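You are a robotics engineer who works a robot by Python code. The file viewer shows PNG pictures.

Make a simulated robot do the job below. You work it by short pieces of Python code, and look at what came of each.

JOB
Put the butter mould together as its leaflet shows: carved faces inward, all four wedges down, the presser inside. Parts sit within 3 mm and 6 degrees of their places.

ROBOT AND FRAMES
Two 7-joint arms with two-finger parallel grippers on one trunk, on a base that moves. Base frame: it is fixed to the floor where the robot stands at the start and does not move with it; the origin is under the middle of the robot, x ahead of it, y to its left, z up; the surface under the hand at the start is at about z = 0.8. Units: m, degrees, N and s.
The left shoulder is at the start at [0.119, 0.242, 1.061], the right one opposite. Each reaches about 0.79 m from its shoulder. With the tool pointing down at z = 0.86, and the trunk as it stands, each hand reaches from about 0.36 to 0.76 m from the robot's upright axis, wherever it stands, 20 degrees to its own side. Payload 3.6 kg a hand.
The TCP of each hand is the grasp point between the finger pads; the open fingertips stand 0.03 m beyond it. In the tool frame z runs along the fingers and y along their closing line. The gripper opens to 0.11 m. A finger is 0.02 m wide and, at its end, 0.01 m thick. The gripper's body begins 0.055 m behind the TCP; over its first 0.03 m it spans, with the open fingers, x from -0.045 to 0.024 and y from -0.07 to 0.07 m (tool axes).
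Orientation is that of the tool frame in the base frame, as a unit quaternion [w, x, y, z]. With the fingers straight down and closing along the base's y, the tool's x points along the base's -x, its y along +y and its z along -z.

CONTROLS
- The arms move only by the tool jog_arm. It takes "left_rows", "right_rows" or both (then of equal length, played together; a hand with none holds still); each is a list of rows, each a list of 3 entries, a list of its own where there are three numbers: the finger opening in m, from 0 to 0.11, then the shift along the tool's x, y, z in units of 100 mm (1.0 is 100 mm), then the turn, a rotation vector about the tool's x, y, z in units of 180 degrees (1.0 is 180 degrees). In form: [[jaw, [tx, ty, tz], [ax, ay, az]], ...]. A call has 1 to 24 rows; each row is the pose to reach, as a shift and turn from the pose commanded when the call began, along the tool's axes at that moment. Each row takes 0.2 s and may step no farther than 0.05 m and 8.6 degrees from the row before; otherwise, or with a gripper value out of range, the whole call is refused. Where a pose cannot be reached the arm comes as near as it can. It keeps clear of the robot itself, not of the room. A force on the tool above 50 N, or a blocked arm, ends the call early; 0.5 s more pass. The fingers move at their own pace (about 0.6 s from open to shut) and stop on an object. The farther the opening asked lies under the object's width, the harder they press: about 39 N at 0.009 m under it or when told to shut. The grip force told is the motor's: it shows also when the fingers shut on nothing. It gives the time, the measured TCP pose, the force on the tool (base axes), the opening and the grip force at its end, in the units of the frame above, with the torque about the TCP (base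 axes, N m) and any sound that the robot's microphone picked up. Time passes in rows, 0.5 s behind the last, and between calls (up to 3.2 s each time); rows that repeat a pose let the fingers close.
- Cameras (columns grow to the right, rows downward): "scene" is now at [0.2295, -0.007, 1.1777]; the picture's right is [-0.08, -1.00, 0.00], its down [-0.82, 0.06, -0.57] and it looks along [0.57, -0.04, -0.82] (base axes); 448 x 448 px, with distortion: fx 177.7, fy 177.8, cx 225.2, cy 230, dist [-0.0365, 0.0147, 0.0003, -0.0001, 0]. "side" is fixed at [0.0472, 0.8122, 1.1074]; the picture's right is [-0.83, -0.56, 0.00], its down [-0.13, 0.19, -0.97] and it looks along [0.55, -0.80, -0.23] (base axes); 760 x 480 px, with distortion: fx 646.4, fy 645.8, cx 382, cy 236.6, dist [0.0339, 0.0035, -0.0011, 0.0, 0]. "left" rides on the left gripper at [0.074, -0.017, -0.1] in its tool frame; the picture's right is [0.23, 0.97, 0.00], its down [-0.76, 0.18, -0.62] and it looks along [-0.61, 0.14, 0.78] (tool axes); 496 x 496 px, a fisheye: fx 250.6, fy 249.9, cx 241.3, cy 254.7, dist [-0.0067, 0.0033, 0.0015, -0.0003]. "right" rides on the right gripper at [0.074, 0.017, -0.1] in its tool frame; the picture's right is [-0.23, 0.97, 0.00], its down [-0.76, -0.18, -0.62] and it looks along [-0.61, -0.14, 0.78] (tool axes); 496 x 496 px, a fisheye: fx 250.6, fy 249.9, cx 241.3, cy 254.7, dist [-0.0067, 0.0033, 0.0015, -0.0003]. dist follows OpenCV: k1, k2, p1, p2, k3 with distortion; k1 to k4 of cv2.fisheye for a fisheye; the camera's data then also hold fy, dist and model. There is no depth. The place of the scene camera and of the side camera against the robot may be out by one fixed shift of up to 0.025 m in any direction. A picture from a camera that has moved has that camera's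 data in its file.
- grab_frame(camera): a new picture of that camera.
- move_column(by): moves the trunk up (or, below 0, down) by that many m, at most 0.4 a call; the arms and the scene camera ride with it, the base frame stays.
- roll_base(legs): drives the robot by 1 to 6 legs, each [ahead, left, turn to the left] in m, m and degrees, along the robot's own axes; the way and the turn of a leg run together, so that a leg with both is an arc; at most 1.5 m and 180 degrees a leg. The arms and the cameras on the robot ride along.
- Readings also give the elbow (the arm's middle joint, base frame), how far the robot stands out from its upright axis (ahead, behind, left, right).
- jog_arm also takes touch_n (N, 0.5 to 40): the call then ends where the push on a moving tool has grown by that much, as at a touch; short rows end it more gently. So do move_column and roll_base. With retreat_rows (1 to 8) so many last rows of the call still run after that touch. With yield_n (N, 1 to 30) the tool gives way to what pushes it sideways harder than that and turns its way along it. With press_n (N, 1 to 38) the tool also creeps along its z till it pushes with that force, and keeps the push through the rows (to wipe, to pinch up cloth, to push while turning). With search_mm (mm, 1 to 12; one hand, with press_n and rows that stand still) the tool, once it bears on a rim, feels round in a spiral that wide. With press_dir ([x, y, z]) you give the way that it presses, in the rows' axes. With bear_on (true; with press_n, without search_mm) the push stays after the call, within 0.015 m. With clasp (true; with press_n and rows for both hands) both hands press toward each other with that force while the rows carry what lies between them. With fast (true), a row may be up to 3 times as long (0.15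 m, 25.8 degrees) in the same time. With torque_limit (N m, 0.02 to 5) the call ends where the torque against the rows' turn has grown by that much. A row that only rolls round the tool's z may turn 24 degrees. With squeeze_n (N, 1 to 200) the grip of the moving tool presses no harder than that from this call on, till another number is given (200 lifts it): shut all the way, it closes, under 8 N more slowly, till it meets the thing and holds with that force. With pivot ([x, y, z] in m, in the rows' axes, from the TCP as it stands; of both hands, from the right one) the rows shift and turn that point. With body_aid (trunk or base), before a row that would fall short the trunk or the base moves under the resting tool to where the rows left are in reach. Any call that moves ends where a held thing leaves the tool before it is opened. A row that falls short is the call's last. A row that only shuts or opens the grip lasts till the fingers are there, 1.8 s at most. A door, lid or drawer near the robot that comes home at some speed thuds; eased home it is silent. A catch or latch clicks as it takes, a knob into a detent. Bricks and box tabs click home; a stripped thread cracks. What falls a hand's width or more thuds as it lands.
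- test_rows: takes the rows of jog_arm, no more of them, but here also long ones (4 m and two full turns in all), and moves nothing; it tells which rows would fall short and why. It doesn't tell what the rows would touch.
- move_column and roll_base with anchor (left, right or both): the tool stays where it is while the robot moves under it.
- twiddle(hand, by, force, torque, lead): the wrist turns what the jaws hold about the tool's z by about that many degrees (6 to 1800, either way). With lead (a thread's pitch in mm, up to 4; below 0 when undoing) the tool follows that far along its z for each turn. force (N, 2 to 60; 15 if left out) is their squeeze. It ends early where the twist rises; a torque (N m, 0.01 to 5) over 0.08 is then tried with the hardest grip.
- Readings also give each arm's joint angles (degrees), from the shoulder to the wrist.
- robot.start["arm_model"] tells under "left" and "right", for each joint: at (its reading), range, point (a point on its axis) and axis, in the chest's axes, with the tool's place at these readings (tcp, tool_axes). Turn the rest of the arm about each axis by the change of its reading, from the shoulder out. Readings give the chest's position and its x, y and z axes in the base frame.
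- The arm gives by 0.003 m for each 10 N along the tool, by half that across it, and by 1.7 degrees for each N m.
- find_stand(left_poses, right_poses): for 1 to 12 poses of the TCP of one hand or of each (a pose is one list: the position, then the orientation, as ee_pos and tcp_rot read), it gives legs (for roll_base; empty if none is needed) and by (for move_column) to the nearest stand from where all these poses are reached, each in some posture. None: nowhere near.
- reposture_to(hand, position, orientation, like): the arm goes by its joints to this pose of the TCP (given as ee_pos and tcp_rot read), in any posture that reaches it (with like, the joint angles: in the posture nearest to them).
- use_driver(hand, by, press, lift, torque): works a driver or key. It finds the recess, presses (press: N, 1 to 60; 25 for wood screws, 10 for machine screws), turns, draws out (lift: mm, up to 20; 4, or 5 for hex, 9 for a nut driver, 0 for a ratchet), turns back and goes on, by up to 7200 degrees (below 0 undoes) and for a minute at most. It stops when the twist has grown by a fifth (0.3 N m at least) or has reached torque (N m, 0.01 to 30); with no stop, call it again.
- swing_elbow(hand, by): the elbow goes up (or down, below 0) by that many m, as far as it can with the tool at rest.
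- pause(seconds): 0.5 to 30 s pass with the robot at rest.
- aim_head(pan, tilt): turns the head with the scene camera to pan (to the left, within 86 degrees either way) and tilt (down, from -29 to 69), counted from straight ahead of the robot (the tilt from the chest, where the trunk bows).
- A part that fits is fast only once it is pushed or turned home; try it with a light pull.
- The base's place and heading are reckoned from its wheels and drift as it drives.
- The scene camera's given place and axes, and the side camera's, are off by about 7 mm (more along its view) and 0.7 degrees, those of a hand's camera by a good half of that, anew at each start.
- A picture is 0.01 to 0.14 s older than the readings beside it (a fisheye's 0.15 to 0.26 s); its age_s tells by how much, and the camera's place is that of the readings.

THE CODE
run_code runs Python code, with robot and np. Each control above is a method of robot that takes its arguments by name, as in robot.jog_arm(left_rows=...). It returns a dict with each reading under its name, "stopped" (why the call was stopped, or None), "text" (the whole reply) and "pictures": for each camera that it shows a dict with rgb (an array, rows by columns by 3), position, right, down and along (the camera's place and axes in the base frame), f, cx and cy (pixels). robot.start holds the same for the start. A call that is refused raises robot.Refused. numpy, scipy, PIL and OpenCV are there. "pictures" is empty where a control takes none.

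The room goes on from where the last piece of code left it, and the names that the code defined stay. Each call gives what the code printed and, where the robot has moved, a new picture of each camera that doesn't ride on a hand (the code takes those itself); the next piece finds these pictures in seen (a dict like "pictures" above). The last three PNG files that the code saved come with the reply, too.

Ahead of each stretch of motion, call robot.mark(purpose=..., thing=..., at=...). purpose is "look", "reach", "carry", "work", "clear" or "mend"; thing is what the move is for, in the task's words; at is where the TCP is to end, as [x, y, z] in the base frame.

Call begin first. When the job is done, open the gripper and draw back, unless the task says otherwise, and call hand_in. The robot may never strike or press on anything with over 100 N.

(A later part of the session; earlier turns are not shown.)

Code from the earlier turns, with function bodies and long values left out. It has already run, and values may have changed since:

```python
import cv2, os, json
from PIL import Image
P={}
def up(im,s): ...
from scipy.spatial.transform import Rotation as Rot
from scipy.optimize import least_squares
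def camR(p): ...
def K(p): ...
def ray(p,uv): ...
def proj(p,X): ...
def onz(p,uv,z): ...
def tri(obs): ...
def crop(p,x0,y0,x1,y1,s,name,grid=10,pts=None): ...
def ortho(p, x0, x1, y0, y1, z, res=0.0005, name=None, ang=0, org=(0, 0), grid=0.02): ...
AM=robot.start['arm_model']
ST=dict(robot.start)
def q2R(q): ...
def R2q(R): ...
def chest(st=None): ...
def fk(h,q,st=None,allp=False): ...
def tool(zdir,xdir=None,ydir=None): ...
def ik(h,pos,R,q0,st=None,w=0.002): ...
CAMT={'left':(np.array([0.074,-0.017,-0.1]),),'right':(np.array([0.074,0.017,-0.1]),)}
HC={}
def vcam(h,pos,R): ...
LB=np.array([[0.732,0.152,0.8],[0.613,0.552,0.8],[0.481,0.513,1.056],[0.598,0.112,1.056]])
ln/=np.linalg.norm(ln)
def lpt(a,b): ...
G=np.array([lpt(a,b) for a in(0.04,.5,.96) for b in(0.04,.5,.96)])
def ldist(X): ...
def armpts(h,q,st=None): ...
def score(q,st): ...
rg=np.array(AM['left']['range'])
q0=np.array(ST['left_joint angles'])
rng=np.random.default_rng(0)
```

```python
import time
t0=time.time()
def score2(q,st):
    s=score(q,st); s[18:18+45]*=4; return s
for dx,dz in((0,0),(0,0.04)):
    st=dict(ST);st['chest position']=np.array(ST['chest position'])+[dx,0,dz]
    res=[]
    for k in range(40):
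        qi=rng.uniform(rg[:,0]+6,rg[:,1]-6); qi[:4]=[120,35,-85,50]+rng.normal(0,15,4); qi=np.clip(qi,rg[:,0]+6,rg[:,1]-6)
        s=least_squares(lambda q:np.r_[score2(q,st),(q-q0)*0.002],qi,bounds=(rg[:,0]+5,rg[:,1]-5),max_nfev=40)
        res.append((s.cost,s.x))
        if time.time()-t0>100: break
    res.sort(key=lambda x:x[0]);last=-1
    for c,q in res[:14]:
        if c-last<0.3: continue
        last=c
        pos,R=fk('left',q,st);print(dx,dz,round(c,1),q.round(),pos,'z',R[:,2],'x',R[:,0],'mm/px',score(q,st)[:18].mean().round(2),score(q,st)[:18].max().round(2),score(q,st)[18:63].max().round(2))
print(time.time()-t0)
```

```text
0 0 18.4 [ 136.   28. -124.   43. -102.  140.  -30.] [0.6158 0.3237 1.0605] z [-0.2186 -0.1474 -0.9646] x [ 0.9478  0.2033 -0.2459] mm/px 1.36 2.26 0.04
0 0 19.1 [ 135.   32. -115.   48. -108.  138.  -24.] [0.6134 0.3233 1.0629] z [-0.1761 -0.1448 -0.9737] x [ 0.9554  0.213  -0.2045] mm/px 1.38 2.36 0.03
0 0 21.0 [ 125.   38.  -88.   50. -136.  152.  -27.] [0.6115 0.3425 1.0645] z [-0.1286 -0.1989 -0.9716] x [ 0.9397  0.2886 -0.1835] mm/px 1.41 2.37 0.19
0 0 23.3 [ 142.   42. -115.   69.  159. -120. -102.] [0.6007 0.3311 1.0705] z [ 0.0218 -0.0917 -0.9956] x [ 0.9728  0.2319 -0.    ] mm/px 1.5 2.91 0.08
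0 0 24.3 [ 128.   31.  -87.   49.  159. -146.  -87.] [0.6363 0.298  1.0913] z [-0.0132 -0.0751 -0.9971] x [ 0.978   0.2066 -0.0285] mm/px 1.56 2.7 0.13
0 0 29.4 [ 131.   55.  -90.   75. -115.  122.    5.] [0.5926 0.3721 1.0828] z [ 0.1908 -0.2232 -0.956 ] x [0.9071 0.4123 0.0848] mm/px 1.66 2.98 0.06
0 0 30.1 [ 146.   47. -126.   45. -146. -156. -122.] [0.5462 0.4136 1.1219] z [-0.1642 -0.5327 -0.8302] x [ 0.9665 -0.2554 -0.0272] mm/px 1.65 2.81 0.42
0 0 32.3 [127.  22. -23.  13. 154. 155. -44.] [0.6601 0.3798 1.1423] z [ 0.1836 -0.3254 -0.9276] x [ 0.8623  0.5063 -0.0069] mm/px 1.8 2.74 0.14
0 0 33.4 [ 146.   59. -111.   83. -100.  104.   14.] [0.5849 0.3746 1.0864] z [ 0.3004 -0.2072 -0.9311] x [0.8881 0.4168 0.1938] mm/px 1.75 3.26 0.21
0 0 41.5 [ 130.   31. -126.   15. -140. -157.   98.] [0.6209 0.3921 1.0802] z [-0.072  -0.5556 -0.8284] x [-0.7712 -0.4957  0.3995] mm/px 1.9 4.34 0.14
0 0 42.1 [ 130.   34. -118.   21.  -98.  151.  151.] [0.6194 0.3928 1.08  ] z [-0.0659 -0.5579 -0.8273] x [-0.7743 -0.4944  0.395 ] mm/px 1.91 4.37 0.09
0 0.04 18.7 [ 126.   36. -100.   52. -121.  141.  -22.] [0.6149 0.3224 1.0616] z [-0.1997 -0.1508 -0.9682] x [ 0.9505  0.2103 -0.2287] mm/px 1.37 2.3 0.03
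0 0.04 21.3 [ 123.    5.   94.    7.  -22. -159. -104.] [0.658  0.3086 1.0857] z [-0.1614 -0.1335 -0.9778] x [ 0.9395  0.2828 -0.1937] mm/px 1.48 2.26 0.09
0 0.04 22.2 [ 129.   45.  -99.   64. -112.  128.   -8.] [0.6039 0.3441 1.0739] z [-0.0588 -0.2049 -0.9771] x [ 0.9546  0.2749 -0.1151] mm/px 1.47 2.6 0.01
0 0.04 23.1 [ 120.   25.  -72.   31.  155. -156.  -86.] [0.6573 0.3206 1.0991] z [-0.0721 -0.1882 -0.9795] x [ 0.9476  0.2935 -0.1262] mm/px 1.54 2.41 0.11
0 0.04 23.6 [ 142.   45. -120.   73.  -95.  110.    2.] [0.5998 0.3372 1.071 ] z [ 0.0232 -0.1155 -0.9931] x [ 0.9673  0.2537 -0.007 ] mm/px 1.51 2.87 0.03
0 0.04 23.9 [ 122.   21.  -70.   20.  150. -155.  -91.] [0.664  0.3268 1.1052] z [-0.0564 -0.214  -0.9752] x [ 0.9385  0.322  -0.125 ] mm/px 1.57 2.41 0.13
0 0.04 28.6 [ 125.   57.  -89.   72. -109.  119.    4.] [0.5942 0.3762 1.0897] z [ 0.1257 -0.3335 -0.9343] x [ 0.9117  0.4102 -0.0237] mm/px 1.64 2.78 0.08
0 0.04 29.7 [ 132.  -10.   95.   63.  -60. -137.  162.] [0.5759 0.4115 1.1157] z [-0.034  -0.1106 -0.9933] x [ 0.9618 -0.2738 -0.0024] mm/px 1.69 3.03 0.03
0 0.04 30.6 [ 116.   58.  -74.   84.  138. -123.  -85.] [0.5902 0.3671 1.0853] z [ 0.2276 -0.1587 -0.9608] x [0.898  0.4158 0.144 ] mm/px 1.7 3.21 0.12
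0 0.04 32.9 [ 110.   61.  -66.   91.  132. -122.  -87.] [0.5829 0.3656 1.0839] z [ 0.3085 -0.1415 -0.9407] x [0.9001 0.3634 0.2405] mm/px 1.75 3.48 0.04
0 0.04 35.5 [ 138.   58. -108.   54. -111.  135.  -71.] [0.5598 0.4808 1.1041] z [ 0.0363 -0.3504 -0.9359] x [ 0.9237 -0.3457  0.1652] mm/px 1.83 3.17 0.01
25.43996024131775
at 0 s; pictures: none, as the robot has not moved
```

```python
from scipy.spatial.transform import Slerp
CMD={h:(np.array(ST[h+'_ee_pos']),q2R(ST[h+'_tcp_rot'])) for h in('left','right')}
JAW={'left':0.11,'right':0.11}
def upd(r):
    for k,v in r.items():
        if k not in('pictures','text'): ST[k]=v
def meas(h): return np.array(ST[h+'_ee_pos']),q2R(ST[h+'_tcp_rot'])
def dense(start,wps,jaw0):
    # wps: (pos,R,jaw) ; returns a finely sampled polyline
    p0,R0=start;j0=jaw0;Ps=[p0];Rs=[R0];Js=[j0]
    for w in wps:
        p1=np.array(w[0],float);R1=w[1] if w[1] is not None else R0;j1=w[2] if len(w)>2 and w[2] is not None else j0
        rv=Rot.from_matrix(R0.T@R1).as_rotvec()
        n=max(2,int(max(np.linalg.norm(p1-p0)/0.002,np.degrees(np.linalg.norm(rv))/0.4)))
        for s in np.linspace(0,1,n+1)[1:]:
            Ps.append(p0+s*(p1-p0));Rs.append(R0@Rot.from_rotvec(rv*s).as_matrix());Js.append(j0+s*(j1-j0))
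        p0,R0,j0=p1,R1,j1
    return np.array(Ps),np.array(Rs),np.array(Js)
def plan(h,wps,step=0.04,dstep=8.0,n=None,start=None,jaw0=None,ease=True):
    Ps,Rs,Js=dense(start or CMD[h],wps,JAW[h] if jaw0 is None else jaw0)
    dp=np.linalg.norm(np.diff(Ps,axis=0),axis=1)/step
    dr=np.degrees(Rot.from_matrix(np.einsum('nji,njk->nik',Rs[:-1],Rs[1:])).magnitude())/dstep
    c=np.r_[0,np.cumsum(np.maximum(np.maximum(dp,dr),1e-7))]
    m=max(1,int(np.ceil(c[-1]-1e-6)))
    if ease and m>=2:
        m2=max(m+1,n or 0);w=np.ones(m2);w[0]=0.6;w[-1]=0.4
    else:
        m2=max(m,n or 0);w=np.ones(m2)
    ts=np.cumsum(w)/w.sum()*c[-1]
    out=[]
    for t in ts:
        i=min(max(np.searchsorted(c,t-1e-9),1),len(c)-1);s=np.clip((t-c[i-1])/(c[i]-c[i-1]),0,1)
        R=Rs[i-1]@Rot.from_rotvec(Rot.from_matrix(Rs[i-1].T@Rs[i]).as_rotvec()*s).as_matrix()
        out.append((Ps[i-1]+s*(Ps[i]-Ps[i-1]),R,Js[i-1]+s*(Js[i]-Js[i-1])))
    return out
def rows(h,poses,start=None):
    p0,R0=start or CMD[h]
    return [[float(np.clip(j,0,0.11)),[float(x) for x in R0.T@(p-p0)*10],[float(x) for x in Rot.from_matrix(R0.T@R).as_rotvec()/np.pi]] for p,R,j in poses]
def show(hs):
    for h in hs:
        p,R=meas(h);pc,Rc=CMD[h]
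        print(h,'pos',p,'err mm',((p-pc)*1000).round(1),'rot err',np.degrees(Rot.from_matrix(R@Rc.T).as_rotvec()).round(1),'F',ST[h+'_contact_force'],'T',ST[h+'_ft_torque'],'w',ST[h+'_width'],'g',ST[h+'_grip_force'],'q',ST[h+'_joint angles'])
def run(L=None,R=None,verbose=True,**kw):
    pl={h:list(x) for h,x in(('left',L),('right',R)) if x}
    n=max(len(x) for x in pl.values())
    for h in pl: pl[h]+= [pl[h][-1]]*(n-len(pl[h]))
    nch=int(np.ceil(n/24));sz=int(np.ceil(n/nch))
    for i in range(0,n,sz):
        a={h+'_rows':rows(h,pl[h][i:i+sz]) for h in pl}
        r=robot.jog_arm(**a,**kw);upd(r)
        for h in pl:
            last=pl[h][i:i+sz][-1];CMD[h]=(last[0],last[1]);JAW[h]=last[2]
        if r['stopped']:
            print('STOPPED',r['stopped'])
            for h in pl: CMD[h]=meas(h)
            break
    if verbose:
        ex=[l for l in r['text'].split('\n') if not any(l.startswith(k) for k in('left_','right_','time_s','trunk travel','robot x','stands out','chest','head pan'))]
        print('t',ST['time_s'],ex,'chest',ST['chest position']);show(pl)
    return r
def test(L=None,R=None):
    a={}
    for h,x in(('left',L),('right',R)):
        if x:
            idx=np.unique(np.linspace(0,len(x)-1,min(24,len(x))).round().astype(int))
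            a[h+'_rows']=rows(h,[x[i] for i in idx])
    r=robot.test_rows(**a);print(r['text']);return r
def grab(c):
    r=robot.grab_frame(camera=c);return r['pictures'][c]
def simq(h,poses,q=None,st=None,pr=True):
    q=np.array(ST[h+'_joint angles'] if q is None else q,float);Q=[];E=[]
    for p,R,j in poses:
        q,e1,e2=ik(h,p,R,q,st,w=0.02);Q.append(q);E.append((e1,e2))
    Q=np.array(Q);E=np.array(E)
    if pr: print(h,'n',len(poses),'end q',Q[-1].round(),'min',Q.min(0).round(),'max',Q.max(0).round(),'err',E.max(0).round(1))
    return Q
def Rz(a): return Rot.from_euler('z',a,degrees=True).as_matrix()
def down(xang): return tool([0,0,-1],xdir=[np.cos(np.radians(xang)),np.sin(np.radians(xang)),0])
Rread=tool([-0.10,-0.10,-1],xdir=[0.96,0.27,0])
pl=plan('left',[([0.52,0.19,1.125],down(150),0.09),([0.56,0.28,1.13],down(85),0.05),([0.62,0.32,1.12],down(35),0.01),([0.635,0.325,1.075],Rread,0.0)],dstep=8.4)
Q=simq('left',pl);test(L=pl)
print([round(float((ldist(armpts('left',q)[0])-armpts('left',q)[1]).min()),3) for q in Q])
v=vcam('left',pl[-1][0],pl[-1][1]);im=P['left']['rgb'].copy()
for a in np.linspace(0,1,31):
    for b in np.linspace(0,1,21):
        u=proj(v,lpt(a,b))[0];cv2.circle(im,(int(u[0]),int(u[1])),1,(255,0,0),-1)
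up(im,2).save('a.png')
```

```text
left n 21 end q [ 125.   31.  -85.   43.  163. -154.  -83.] min [ 125.   31. -105.   43.  163. -154.  -83.] max [ 146.   40.  -85.   90.  163. -124.   95.] err [12.   3.1]
left hand would fall short: row 2, 3, 4, 5, 6, 7, 8, 9, 10, 11, 12, 13, 14, 15, 16, 17, 20, 21 (row 2: joint 5 at its end (1 is at the shoulder); short by 0.008 m and 6.0 degrees; another posture of the arm reaches the last pose; with body_aid the robot looks for a place from which the rows are in reach)
[0.025, 0.018, 0.015, 0.019, 0.021, 0.028, 0.036, 0.045, 0.053, 0.056, 0.048, 0.04, 0.03, 0.023, 0.024, 0.033, 0.047, 0.061, 0.062, 0.064, 0.065]
at 0 s; pictures: scene, side, a.png
```

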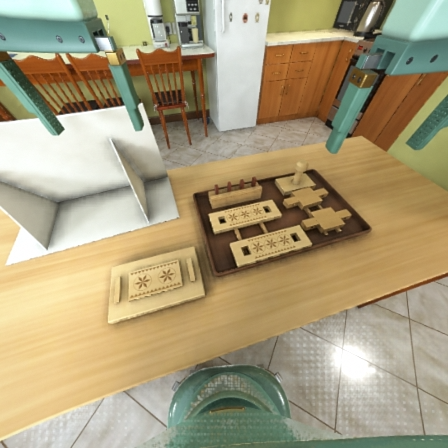

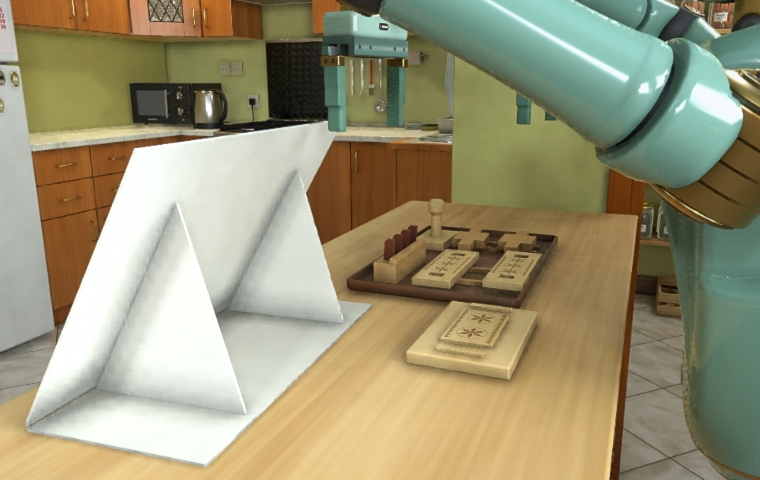

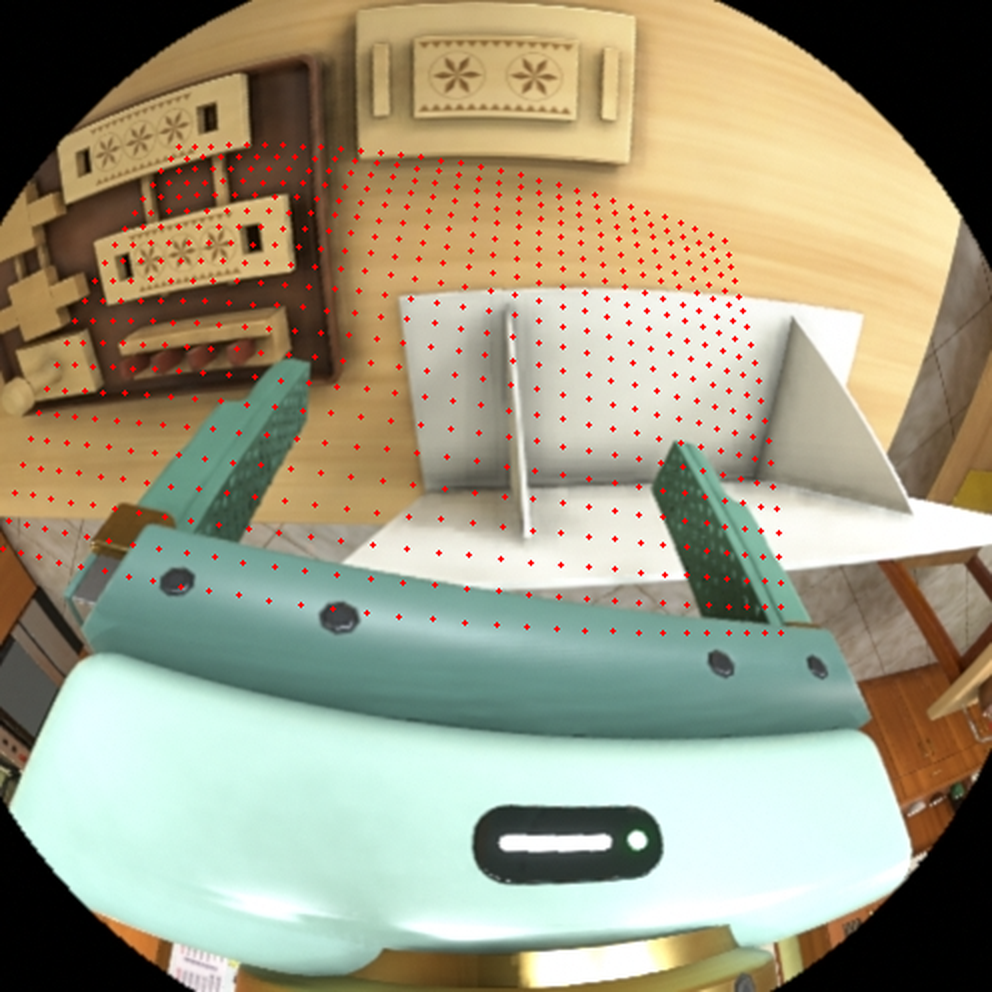

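```python
def lean(xang,fw,lf=0):
    z=np.array([np.tan(np.radians(fw)),np.tan(np.radians(lf)),-1.])
    return tool(z,xdir=[np.cos(np.radians(xang)),np.sin(np.radians(xang)),0])
for fw,lf,endp,efw,elf in((15,0,[0.63,0.325,1.07],0,-3),(15,-10,[0.63,0.325,1.07],-2,-8),(15,10,[0.63,0.325,1.07],-2,0),(20,0,[0.64,0.325,1.06],-3,-3)):
    pl=plan('left',[([0.535,0.19,1.115],lean(150,fw*0.7,lf*.7),0.09),([0.57,0.28,1.118],lean(85,fw,lf),0.05),([0.62,0.32,1.11],lean(40,fw*0.7,lf*.7),0.01),(endp,lean(15,efw,elf),0.0)],dstep=8.4)
    Q=simq('left',pl);test(L=pl)
    print([round(float((ldist(armpts('left',q)[0])-armpts('left',q)[1]).min()),3) for q in Q])
```

```text
left n 22 end q [ 117.   35.  -68.   56.  158. -163.  -69.] min [ 116.   34.  -96.   56.  152. -163.  -69.] max [ 139.   43.  -59.   93.  161. -127.   98.] err [0. 0.]
every row is in reach
[0.023, 0.014, 0.013, 0.022, 0.031, 0.039, 0.048, 0.055, 0.049, 0.041, 0.033, 0.024, 0.015, 0.007, 0.011, 0.023, 0.037, 0.053, 0.055, 0.058, 0.061, 0.062]
left n 22 end q [ 117.   34.  -67.   52.  162. -163.  -71.] min [ 113.   34.  -96.   52.  151. -163.  -71.] max [ 139.   46.  -52.   94.  162. -126.   98.] err [0. 0.]
every row is in reach
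[0.023, 0.012, 0.009, 0.016, 0.025, 0.035, 0.044, 0.054, 0.052, 0.045, 0.036, 0.027, 0.017, 0.006, 0.007, 0.019, 0.034, 0.05, 0.052, 0.055, 0.057, 0.059]
left n 22 end q [ 120.   33.  -74.   54.  160. -163.  -70.] min [ 120.   33.  -97.   54.  151. -163.  -70.] max [ 140.   42.  -68.   92.  162. -127.   99.] err [0. 0.]
every row is in reach
[0.023, 0.015, 0.017, 0.027, 0.036, 0.044, 0.052, 0.052, 0.046, 0.038, 0.03, 0.022, 0.013, 0.01, 0.016, 0.028, 0.043, 0.057, 0.059, 0.061, 0.063, 0.06]
left n 22 end q [ 118.   31.  -71.   48.  158. -163.  -73.] min [ 113.   31.  -96.   48.  147. -163.  -73.] max [ 139.   45.  -54.   96.  161. -126.   98.] err [0. 0.]
every row is in reach
[0.023, 0.013, 0.014, 0.023, 0.033, 0.042, 0.052, 0.051, 0.044, 0.036, 0.027, 0.018, 0.007, 0.003, 0.013, 0.027, 0.043, 0.054, 0.057, 0.06, 0.059, 0.058]
at 0 s; pictures: scene, side
```

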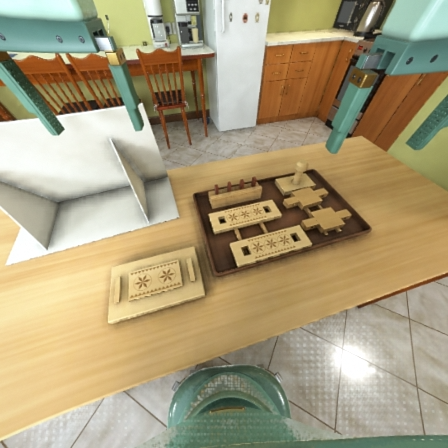

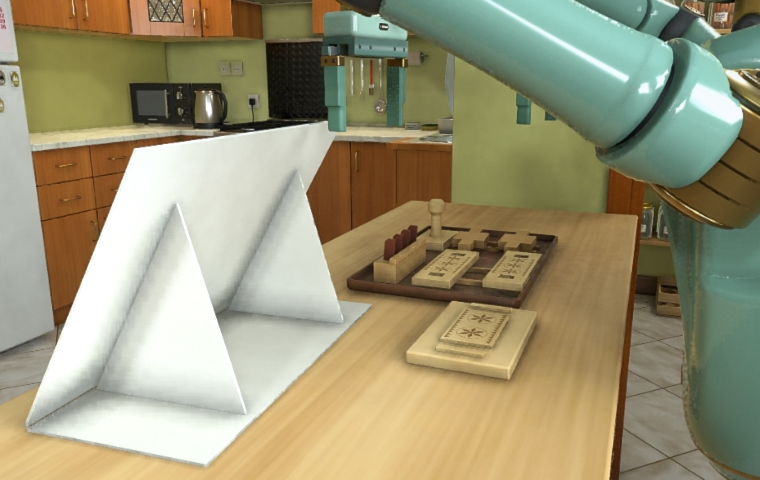

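```python
pl=plan('left',[([0.53,0.18,1.133],lean(158,15,4),0.09),([0.575,0.28,1.138],lean(85,21,5),0.05),([0.635,0.32,1.125],lean(42,15,3),0.01),([0.64,0.325,1.062],lean(15,-3,-3),0.0)],dstep=8.4)
Q=simq('left',pl);r=test(L=pl)
print([round(float((ldist(armpts('left',q)[0])-armpts('left',q)[1]).min()),3) for q in Q])
if 'every row' in r['text']:
    robot.mark(purpose='look',thing='leaflet',at=[0.64,0.325,1.062])
    run(L=pl)
    L1=grab('left');up(np.ascontiguousarray(L1['rgb'][::-1,::-1]),2.4).save('a.png')
```

```text
left n 22 end q [ 118.   31.  -71.   48.  158. -163.  -74.] min [ 117.   31.  -97.   48.  145. -163.  -74.] max [ 140.   42.  -57.   95.  161. -127.   99.] err [0. 0.]
every row is in reach
[0.025, 0.024, 0.036, 0.049, 0.054, 0.062, 0.06, 0.054, 0.047, 0.04, 0.033, 0.027, 0.023, 0.025, 0.035, 0.049, 0.066, 0.072, 0.07, 0.066, 0.062, 0.06]
t 4.9 ["left joints allow a turn about the tool's z of: [100.0, -270.0]"] chest [0.0997, 0.0007, 1.0654]
left pos [0.6404 0.3251 1.063 ] err mm [0.4 0.1 1. ] rot err [-0.3  0.  -0.1] F [0.8, 0.5, 0.1] T [0.0, 0.03, -0.03] w 0.0003 g 28.0 q [123.4, 32.1, -83.2, 47.6, 156.5, -150.1, -85.2]
at 5 s; pictures: scene, side, a.png
```

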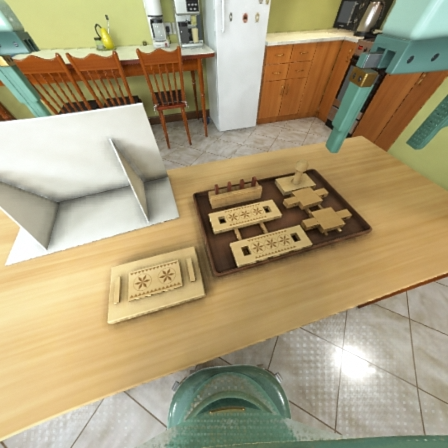

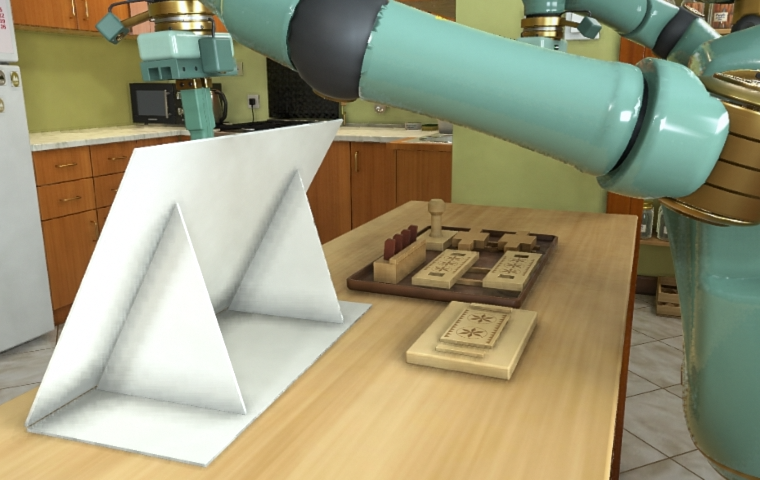

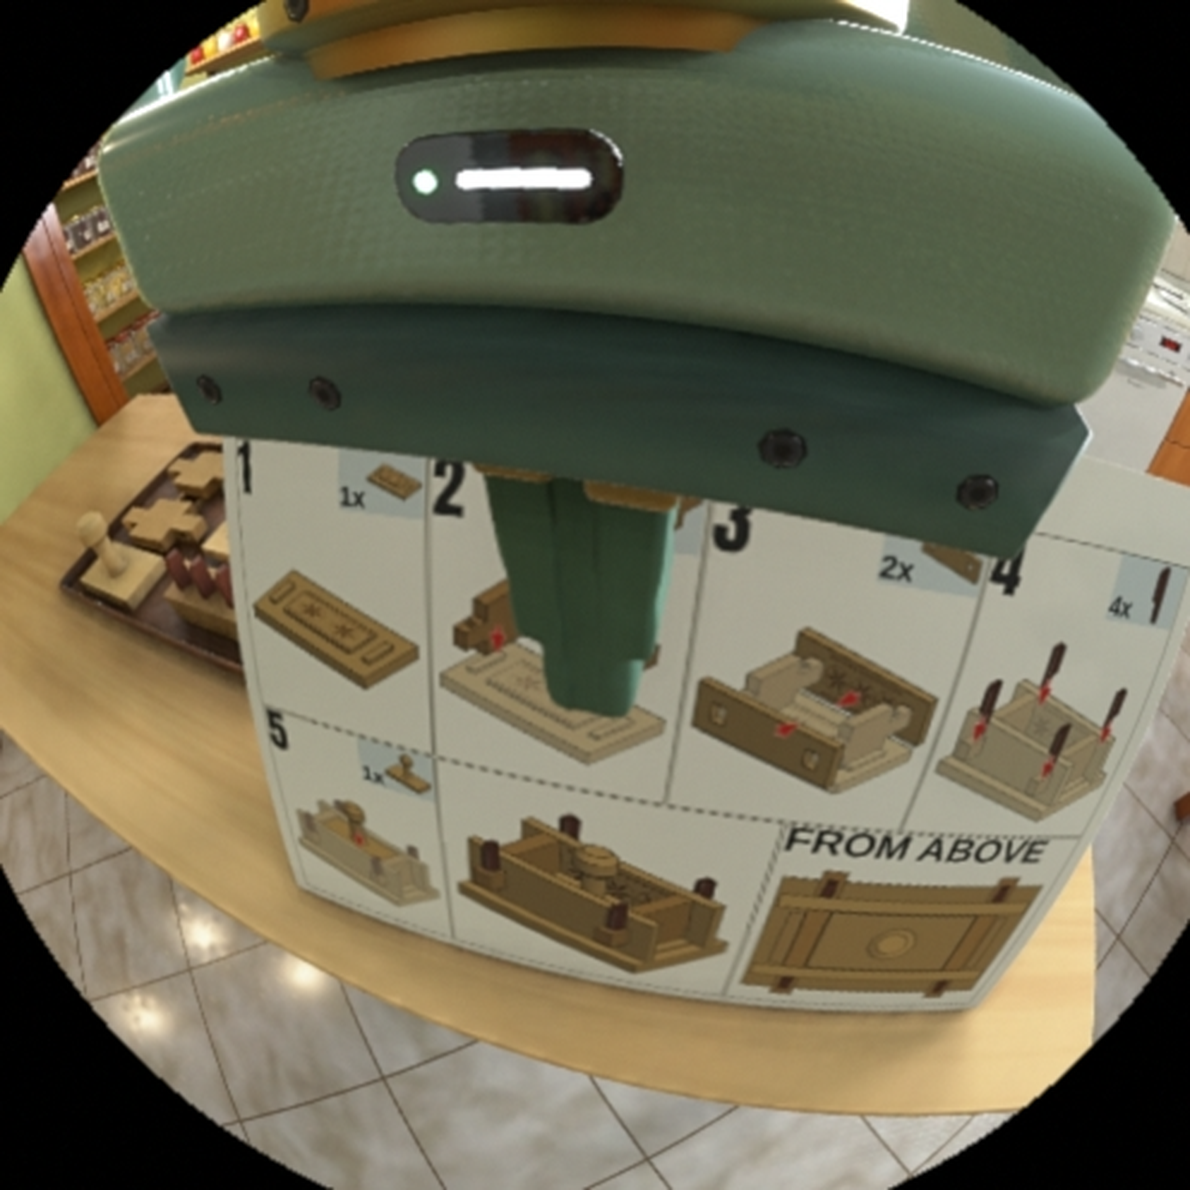

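```python
ims=[grab('left') for i in range(6)]
L1=dict(ims[0]);L1['rgb']=np.mean([i['rgb'].astype(float) for i in ims],0).round().astype(np.uint8)
def leaf(p,a0,a1,b0,b1,res,name):
    A,B=np.meshgrid(np.arange(a0,a1,res/0.417),np.arange(b1,b0,-res/0.29))
    W=LB[0]+np.outer(A.ravel(),LB[1]-LB[0])+np.outer(B.ravel(),LB[3]-LB[0])
    uv=proj(p,W).astype(np.float32)
    im=cv2.remap(p['rgb'],uv[:,0].reshape(A.shape),uv[:,1].reshape(A.shape),cv2.INTER_CUBIC)
    im=np.clip(im.astype(float)*1.35,0,255).astype(np.uint8)
    Image.fromarray(im).save(name)
leaf(L1,-0.05,1.05,-0.05,1.05,0.00035,'a.png')
leaf(L1,0.45,1.02,0.4,0.95,0.0002,'b.png')
leaf(L1,0.25,1.02,-0.02,0.48,0.00025,'c.png')
```

```text
at 5 s; pictures: a.png, b.png, c.png
```

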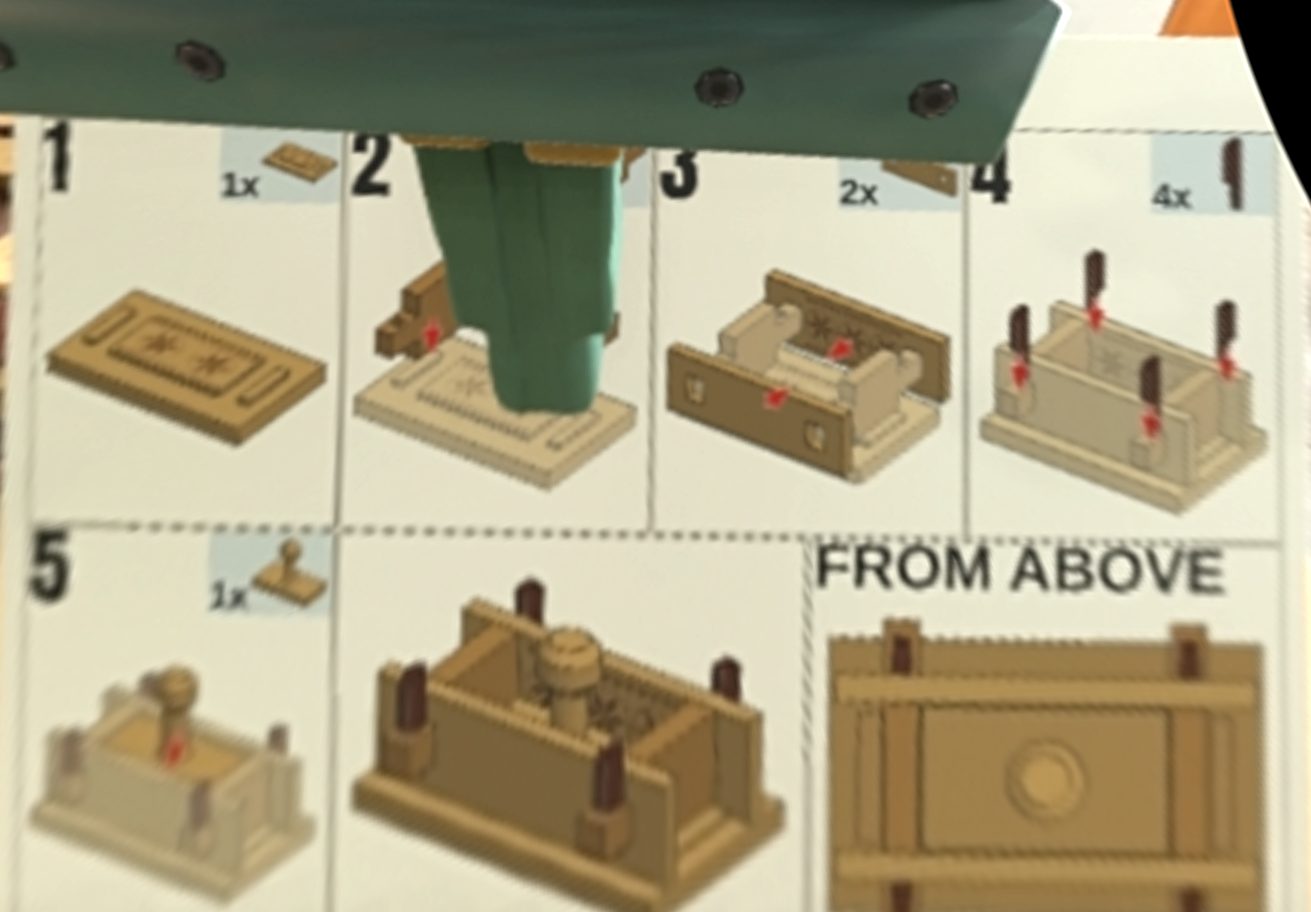

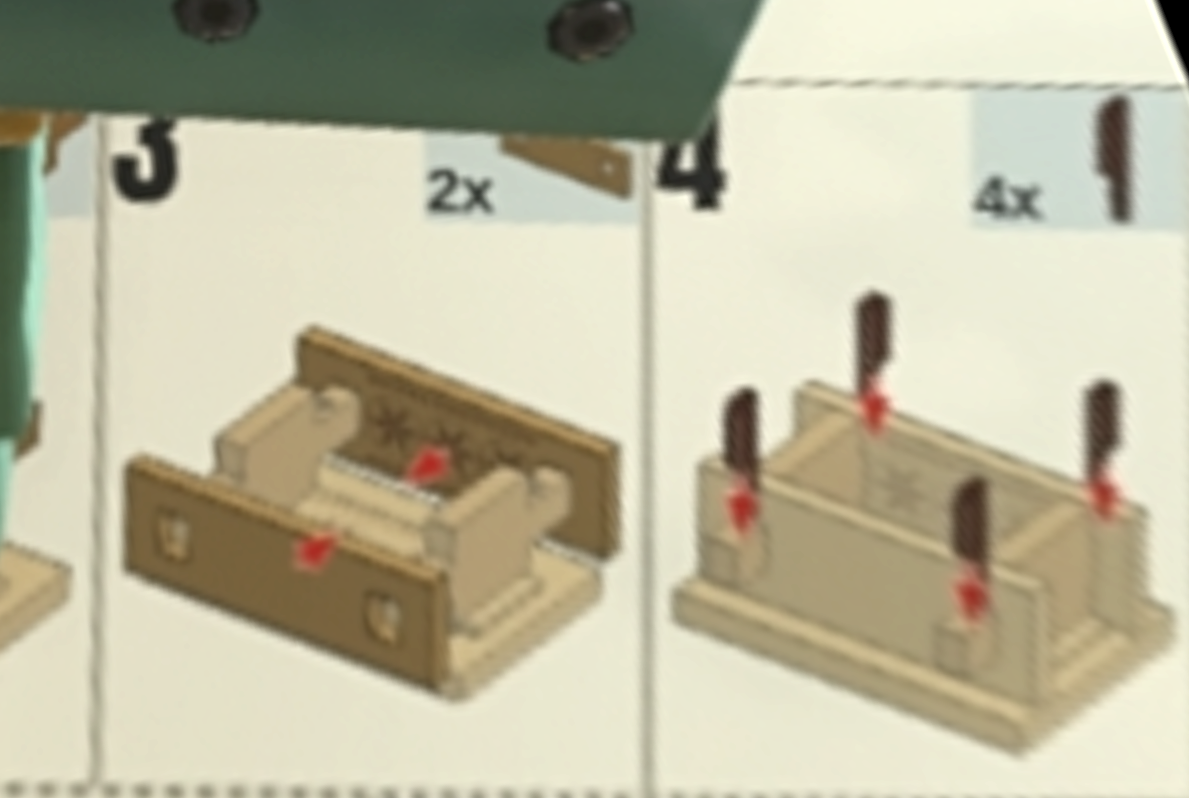

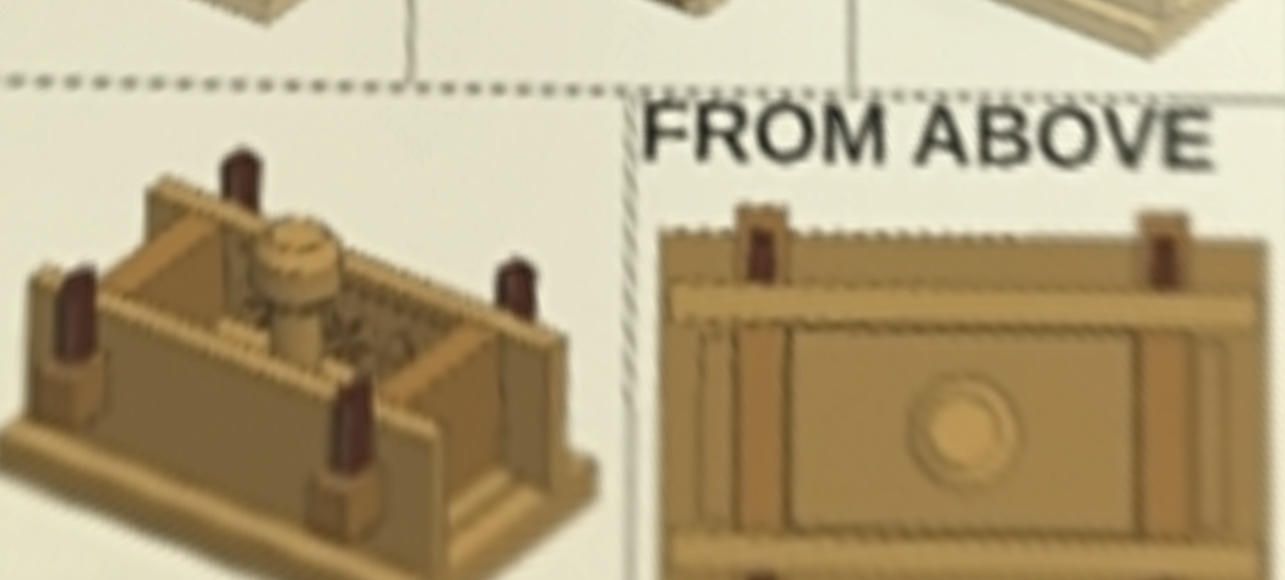

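```python
r=robot.grab_frame(camera='left');print(r['text'])
for i in ims[:3]:
    t,Rt=meas('left');print(Rt.T@(i['position']-t),np.degrees(Rot.from_matrix((Rt.T@camR(i))@HC['left'][1].T).as_rotvec()))
print(np.std([i['rgb'].astype(float) for i in ims],0).mean())
def avg(c,n=6):
    rs=[robot.grab_frame(camera=c) for i in range(n)];ims=[r['pictures'][c] for r in rs]
    p=dict(ims[-1]);p['rgb']=np.mean([i['rgb'].astype(float) for i in ims],0).round().astype(np.uint8);p['cam']=c
    if c in('left','right'): p['tcp']=meas(c);p['cmd']=CMD[c];p['w']=ST[c+'_width'];p['q']=ST[c+'_joint angles']
    return p
V={}
V['L0']=dict(P['left'],cam='left',tcp=(np.array(robot.start['left_ee_pos']),q2R(robot.start['left_tcp_rot'])),w=0.11)
V['L1']=avg('left');V['R0']=avg('right');V['S0']=avg('scene');V['D0']=avg('side')
print(V['R0']['position'],P['right']['position'],meas('right')[0],V['S0']['position'],V['D0']['position'])
crop(V['L1'],390,210,480,320,10,'a.png')
crop(V['D0'],365,190,495,290,9,'b.png')
crop(V['L0'],0,20,180,220,6,'c.png')
```

```text
taken
[ 0.0733 -0.015  -0.1005] [-0.0284  0.084   0.173 ]
[ 0.0733 -0.015  -0.1005] [-0.0284  0.084   0.173 ]
[ 0.0733 -0.015  -0.1005] [-0.0284  0.084   0.173 ]
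5.096032569551642
[ 0.3848 -0.2111  1.1788] [ 0.3849 -0.2113  1.1785] [ 0.4564 -0.2281  1.0776] [ 0.2295 -0.0069  1.1772] [0.0472 0.8122 1.1074]
at 5 s; pictures: a.png, b.png, c.png
```

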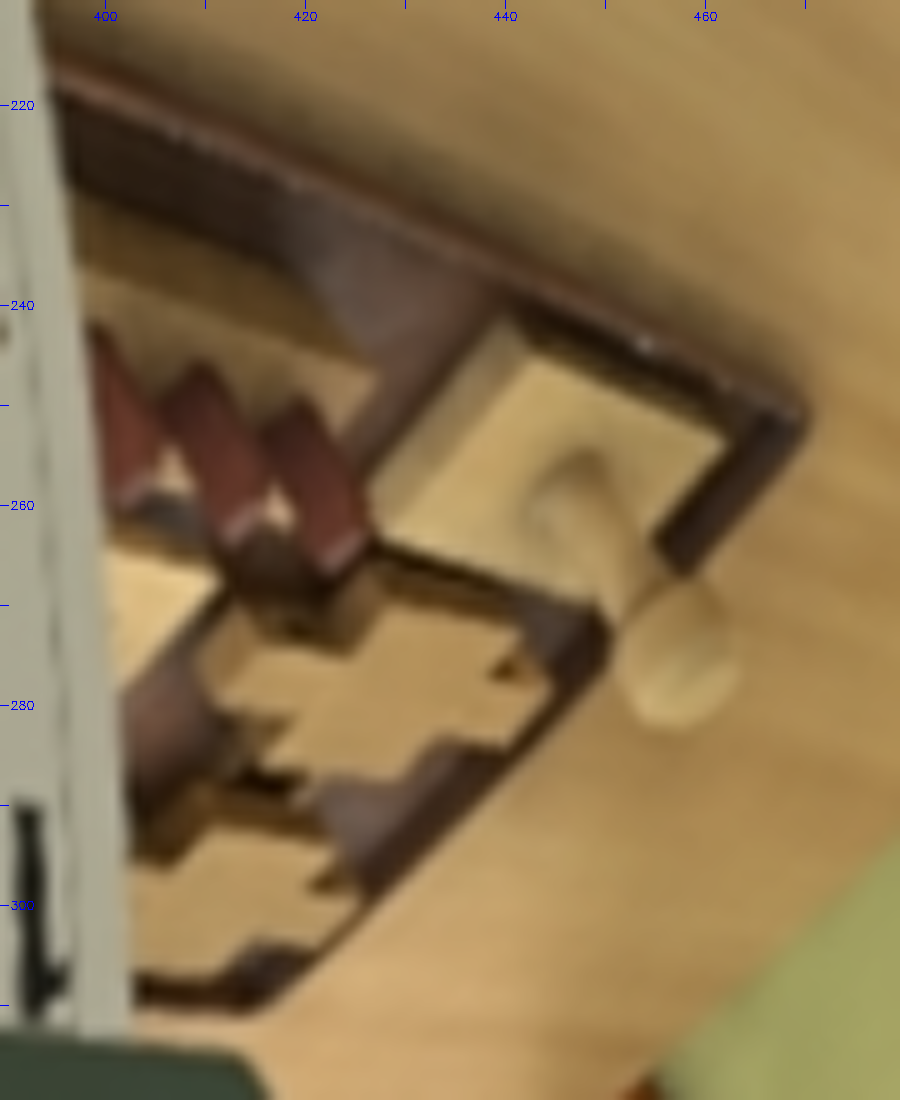

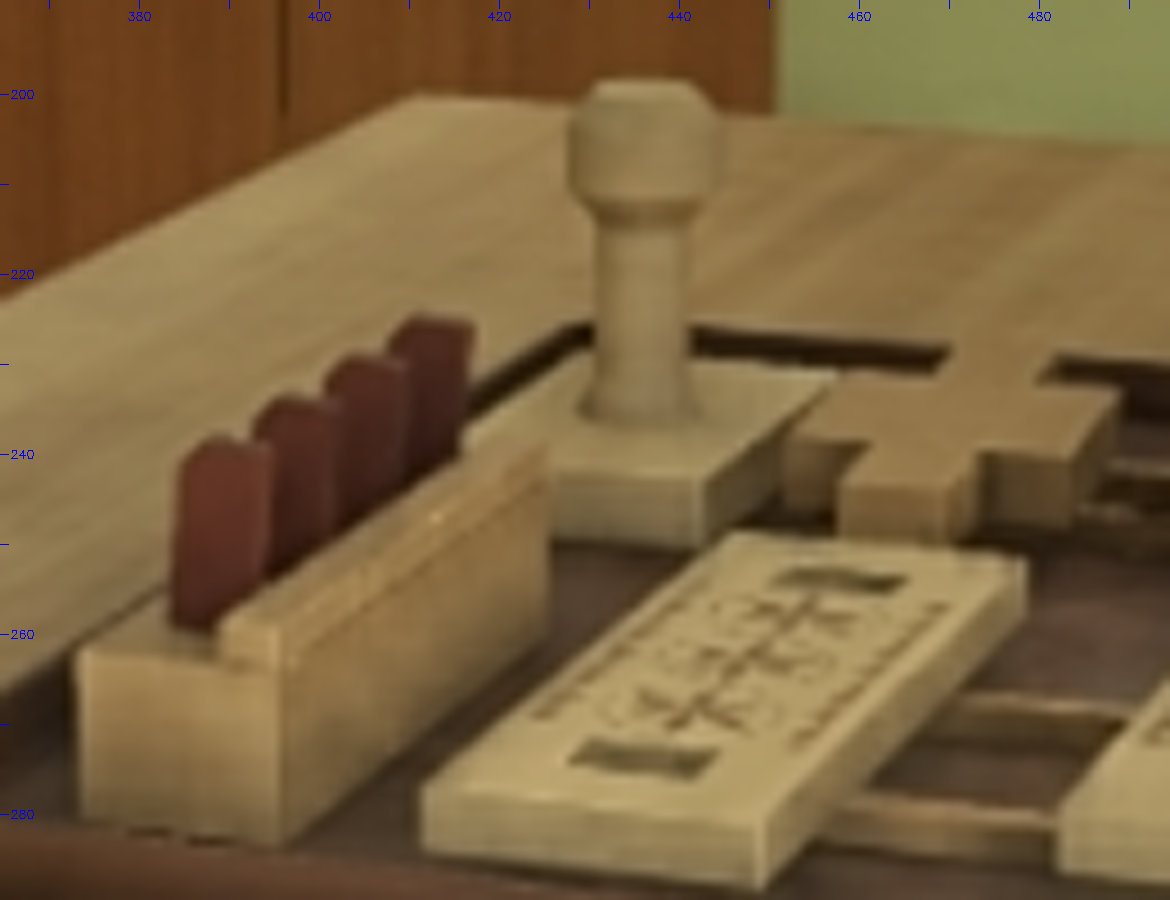

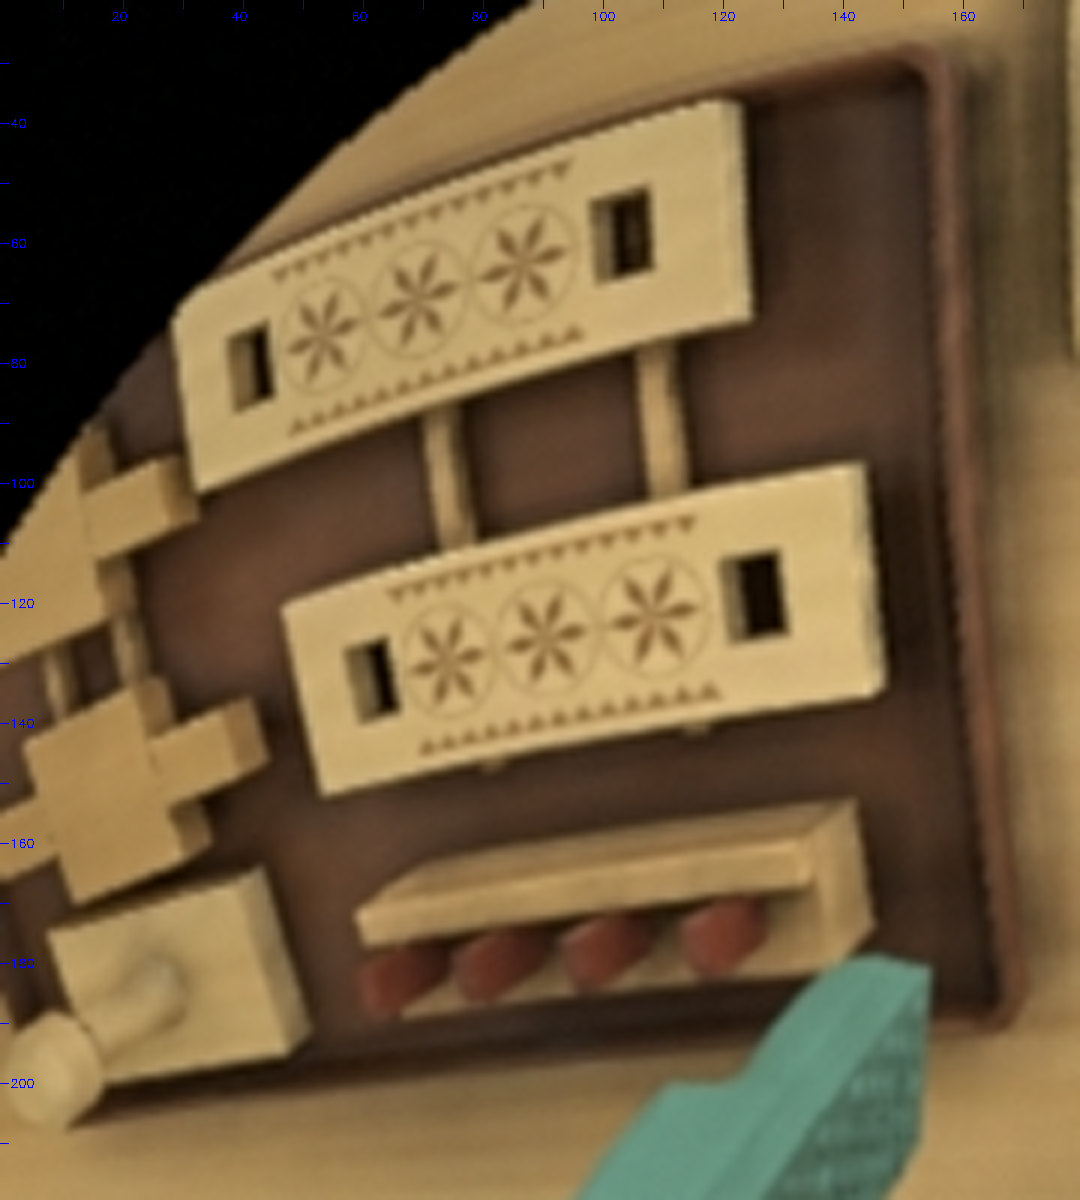

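```python
for h in('left','right'): HC[h]=(CAMT[h][0],HC[h][1])
for pos,fw in(([0.615,0.32,1.10],0),([0.61,0.32,1.11],3),([0.62,0.32,1.10],-3),([0.605,0.32,1.105],0)):
    pl=plan('left',[(pos,lean(17,fw,-3),0.11)],n=4)
    test(L=pl);v=vcam('left',pl[-1][0],pl[-1][1])
    print(pos,proj(v,[lpt(a,1.0) for a in(0.05,.3,.5,.7)]).round().tolist(),ldist(np.array([pl[-1][0]+0.03*pl[-1][1][:,2]])))
```

```text
every row is in reach
[0.615, 0.32, 1.1] [[379.0, 303.0], [294.0, 295.0], [200.0, 283.0], [104.0, 267.0]] [0.0727]
every row is in reach
[0.61, 0.32, 1.11] [[377.0, 296.0], [293.0, 287.0], [201.0, 276.0], [106.0, 261.0]] [0.0746]
left hand would fall short: row 3, 4 (row 3: joint 5 at its end (1 is at the shoulder); short by 0.004 m and 0.0 degrees; another posture of the arm reaches the last pose; with body_aid the robot looks for a place from which the rows are in reach)
[0.62, 0.32, 1.1] [[377.0, 303.0], [292.0, 294.0], [199.0, 281.0], [106.0, 265.0]] [0.0756]
every row is in reach
[0.605, 0.32, 1.105] [[384.0, 294.0], [300.0, 284.0], [205.0, 271.0], [107.0, 255.0]] [0.0667]
at 5 s; pictures: scene, side
```

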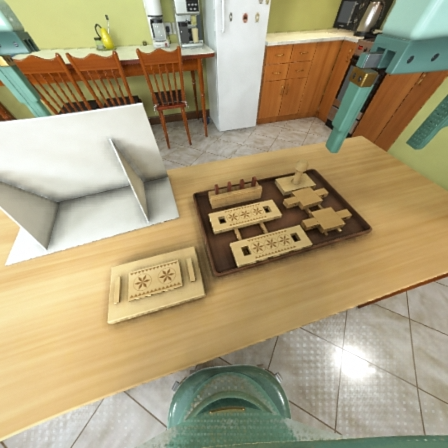

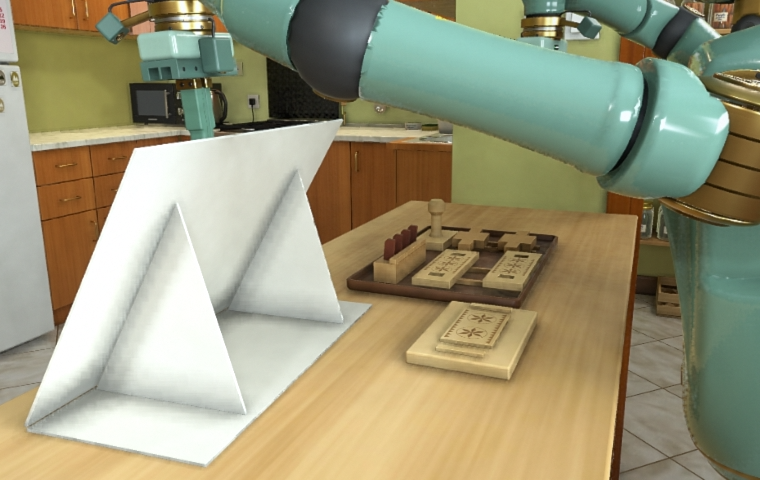

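```python
pl=plan('left',[([0.603,0.318,1.112],lean(20,3,-2),0.11)],n=4)
r=test(L=pl)
if 'every row' in r['text']:
    robot.mark(purpose='look',thing='leaflet',at=[0.603,0.318,1.112])
    run(L=pl)
    V['L2']=avg('left');up(np.ascontiguousarray(V['L2']['rgb'][::-1,::-1]),2.4).save('a.png')
    leaf(V['L2'],-0.05,1.05,-0.15,1.08,0.00035,'b.png')
    t,Rt=meas('left');print(V['L2']['position']-t-Rt@CAMT['left'][0], fk('left',ST['left_joint angles'])[0]-t)
```

```text
every row is in reach
t 6.9 ["left joints allow a turn about the tool's z of: [110.0, -270.0]"] chest [0.1001, -0.0005, 1.0675]
left pos [0.6015 0.3188 1.1121] err mm [-1.5  0.8  0.1] rot err [-0.1  0.3 -0. ] F [0.7, -0.4, -1.4] T [0.02, 0.01, 0.01] w 0.1095 g 0.0 q [133.5, 40.0, -91.2, 65.0, 159.4, -142.7, -76.3]
[-0.0011 -0.0012  0.0014] [-0.0001 -0.0014  0.0015]
at 7 s; pictures: scene, side, a.png, b.png
```

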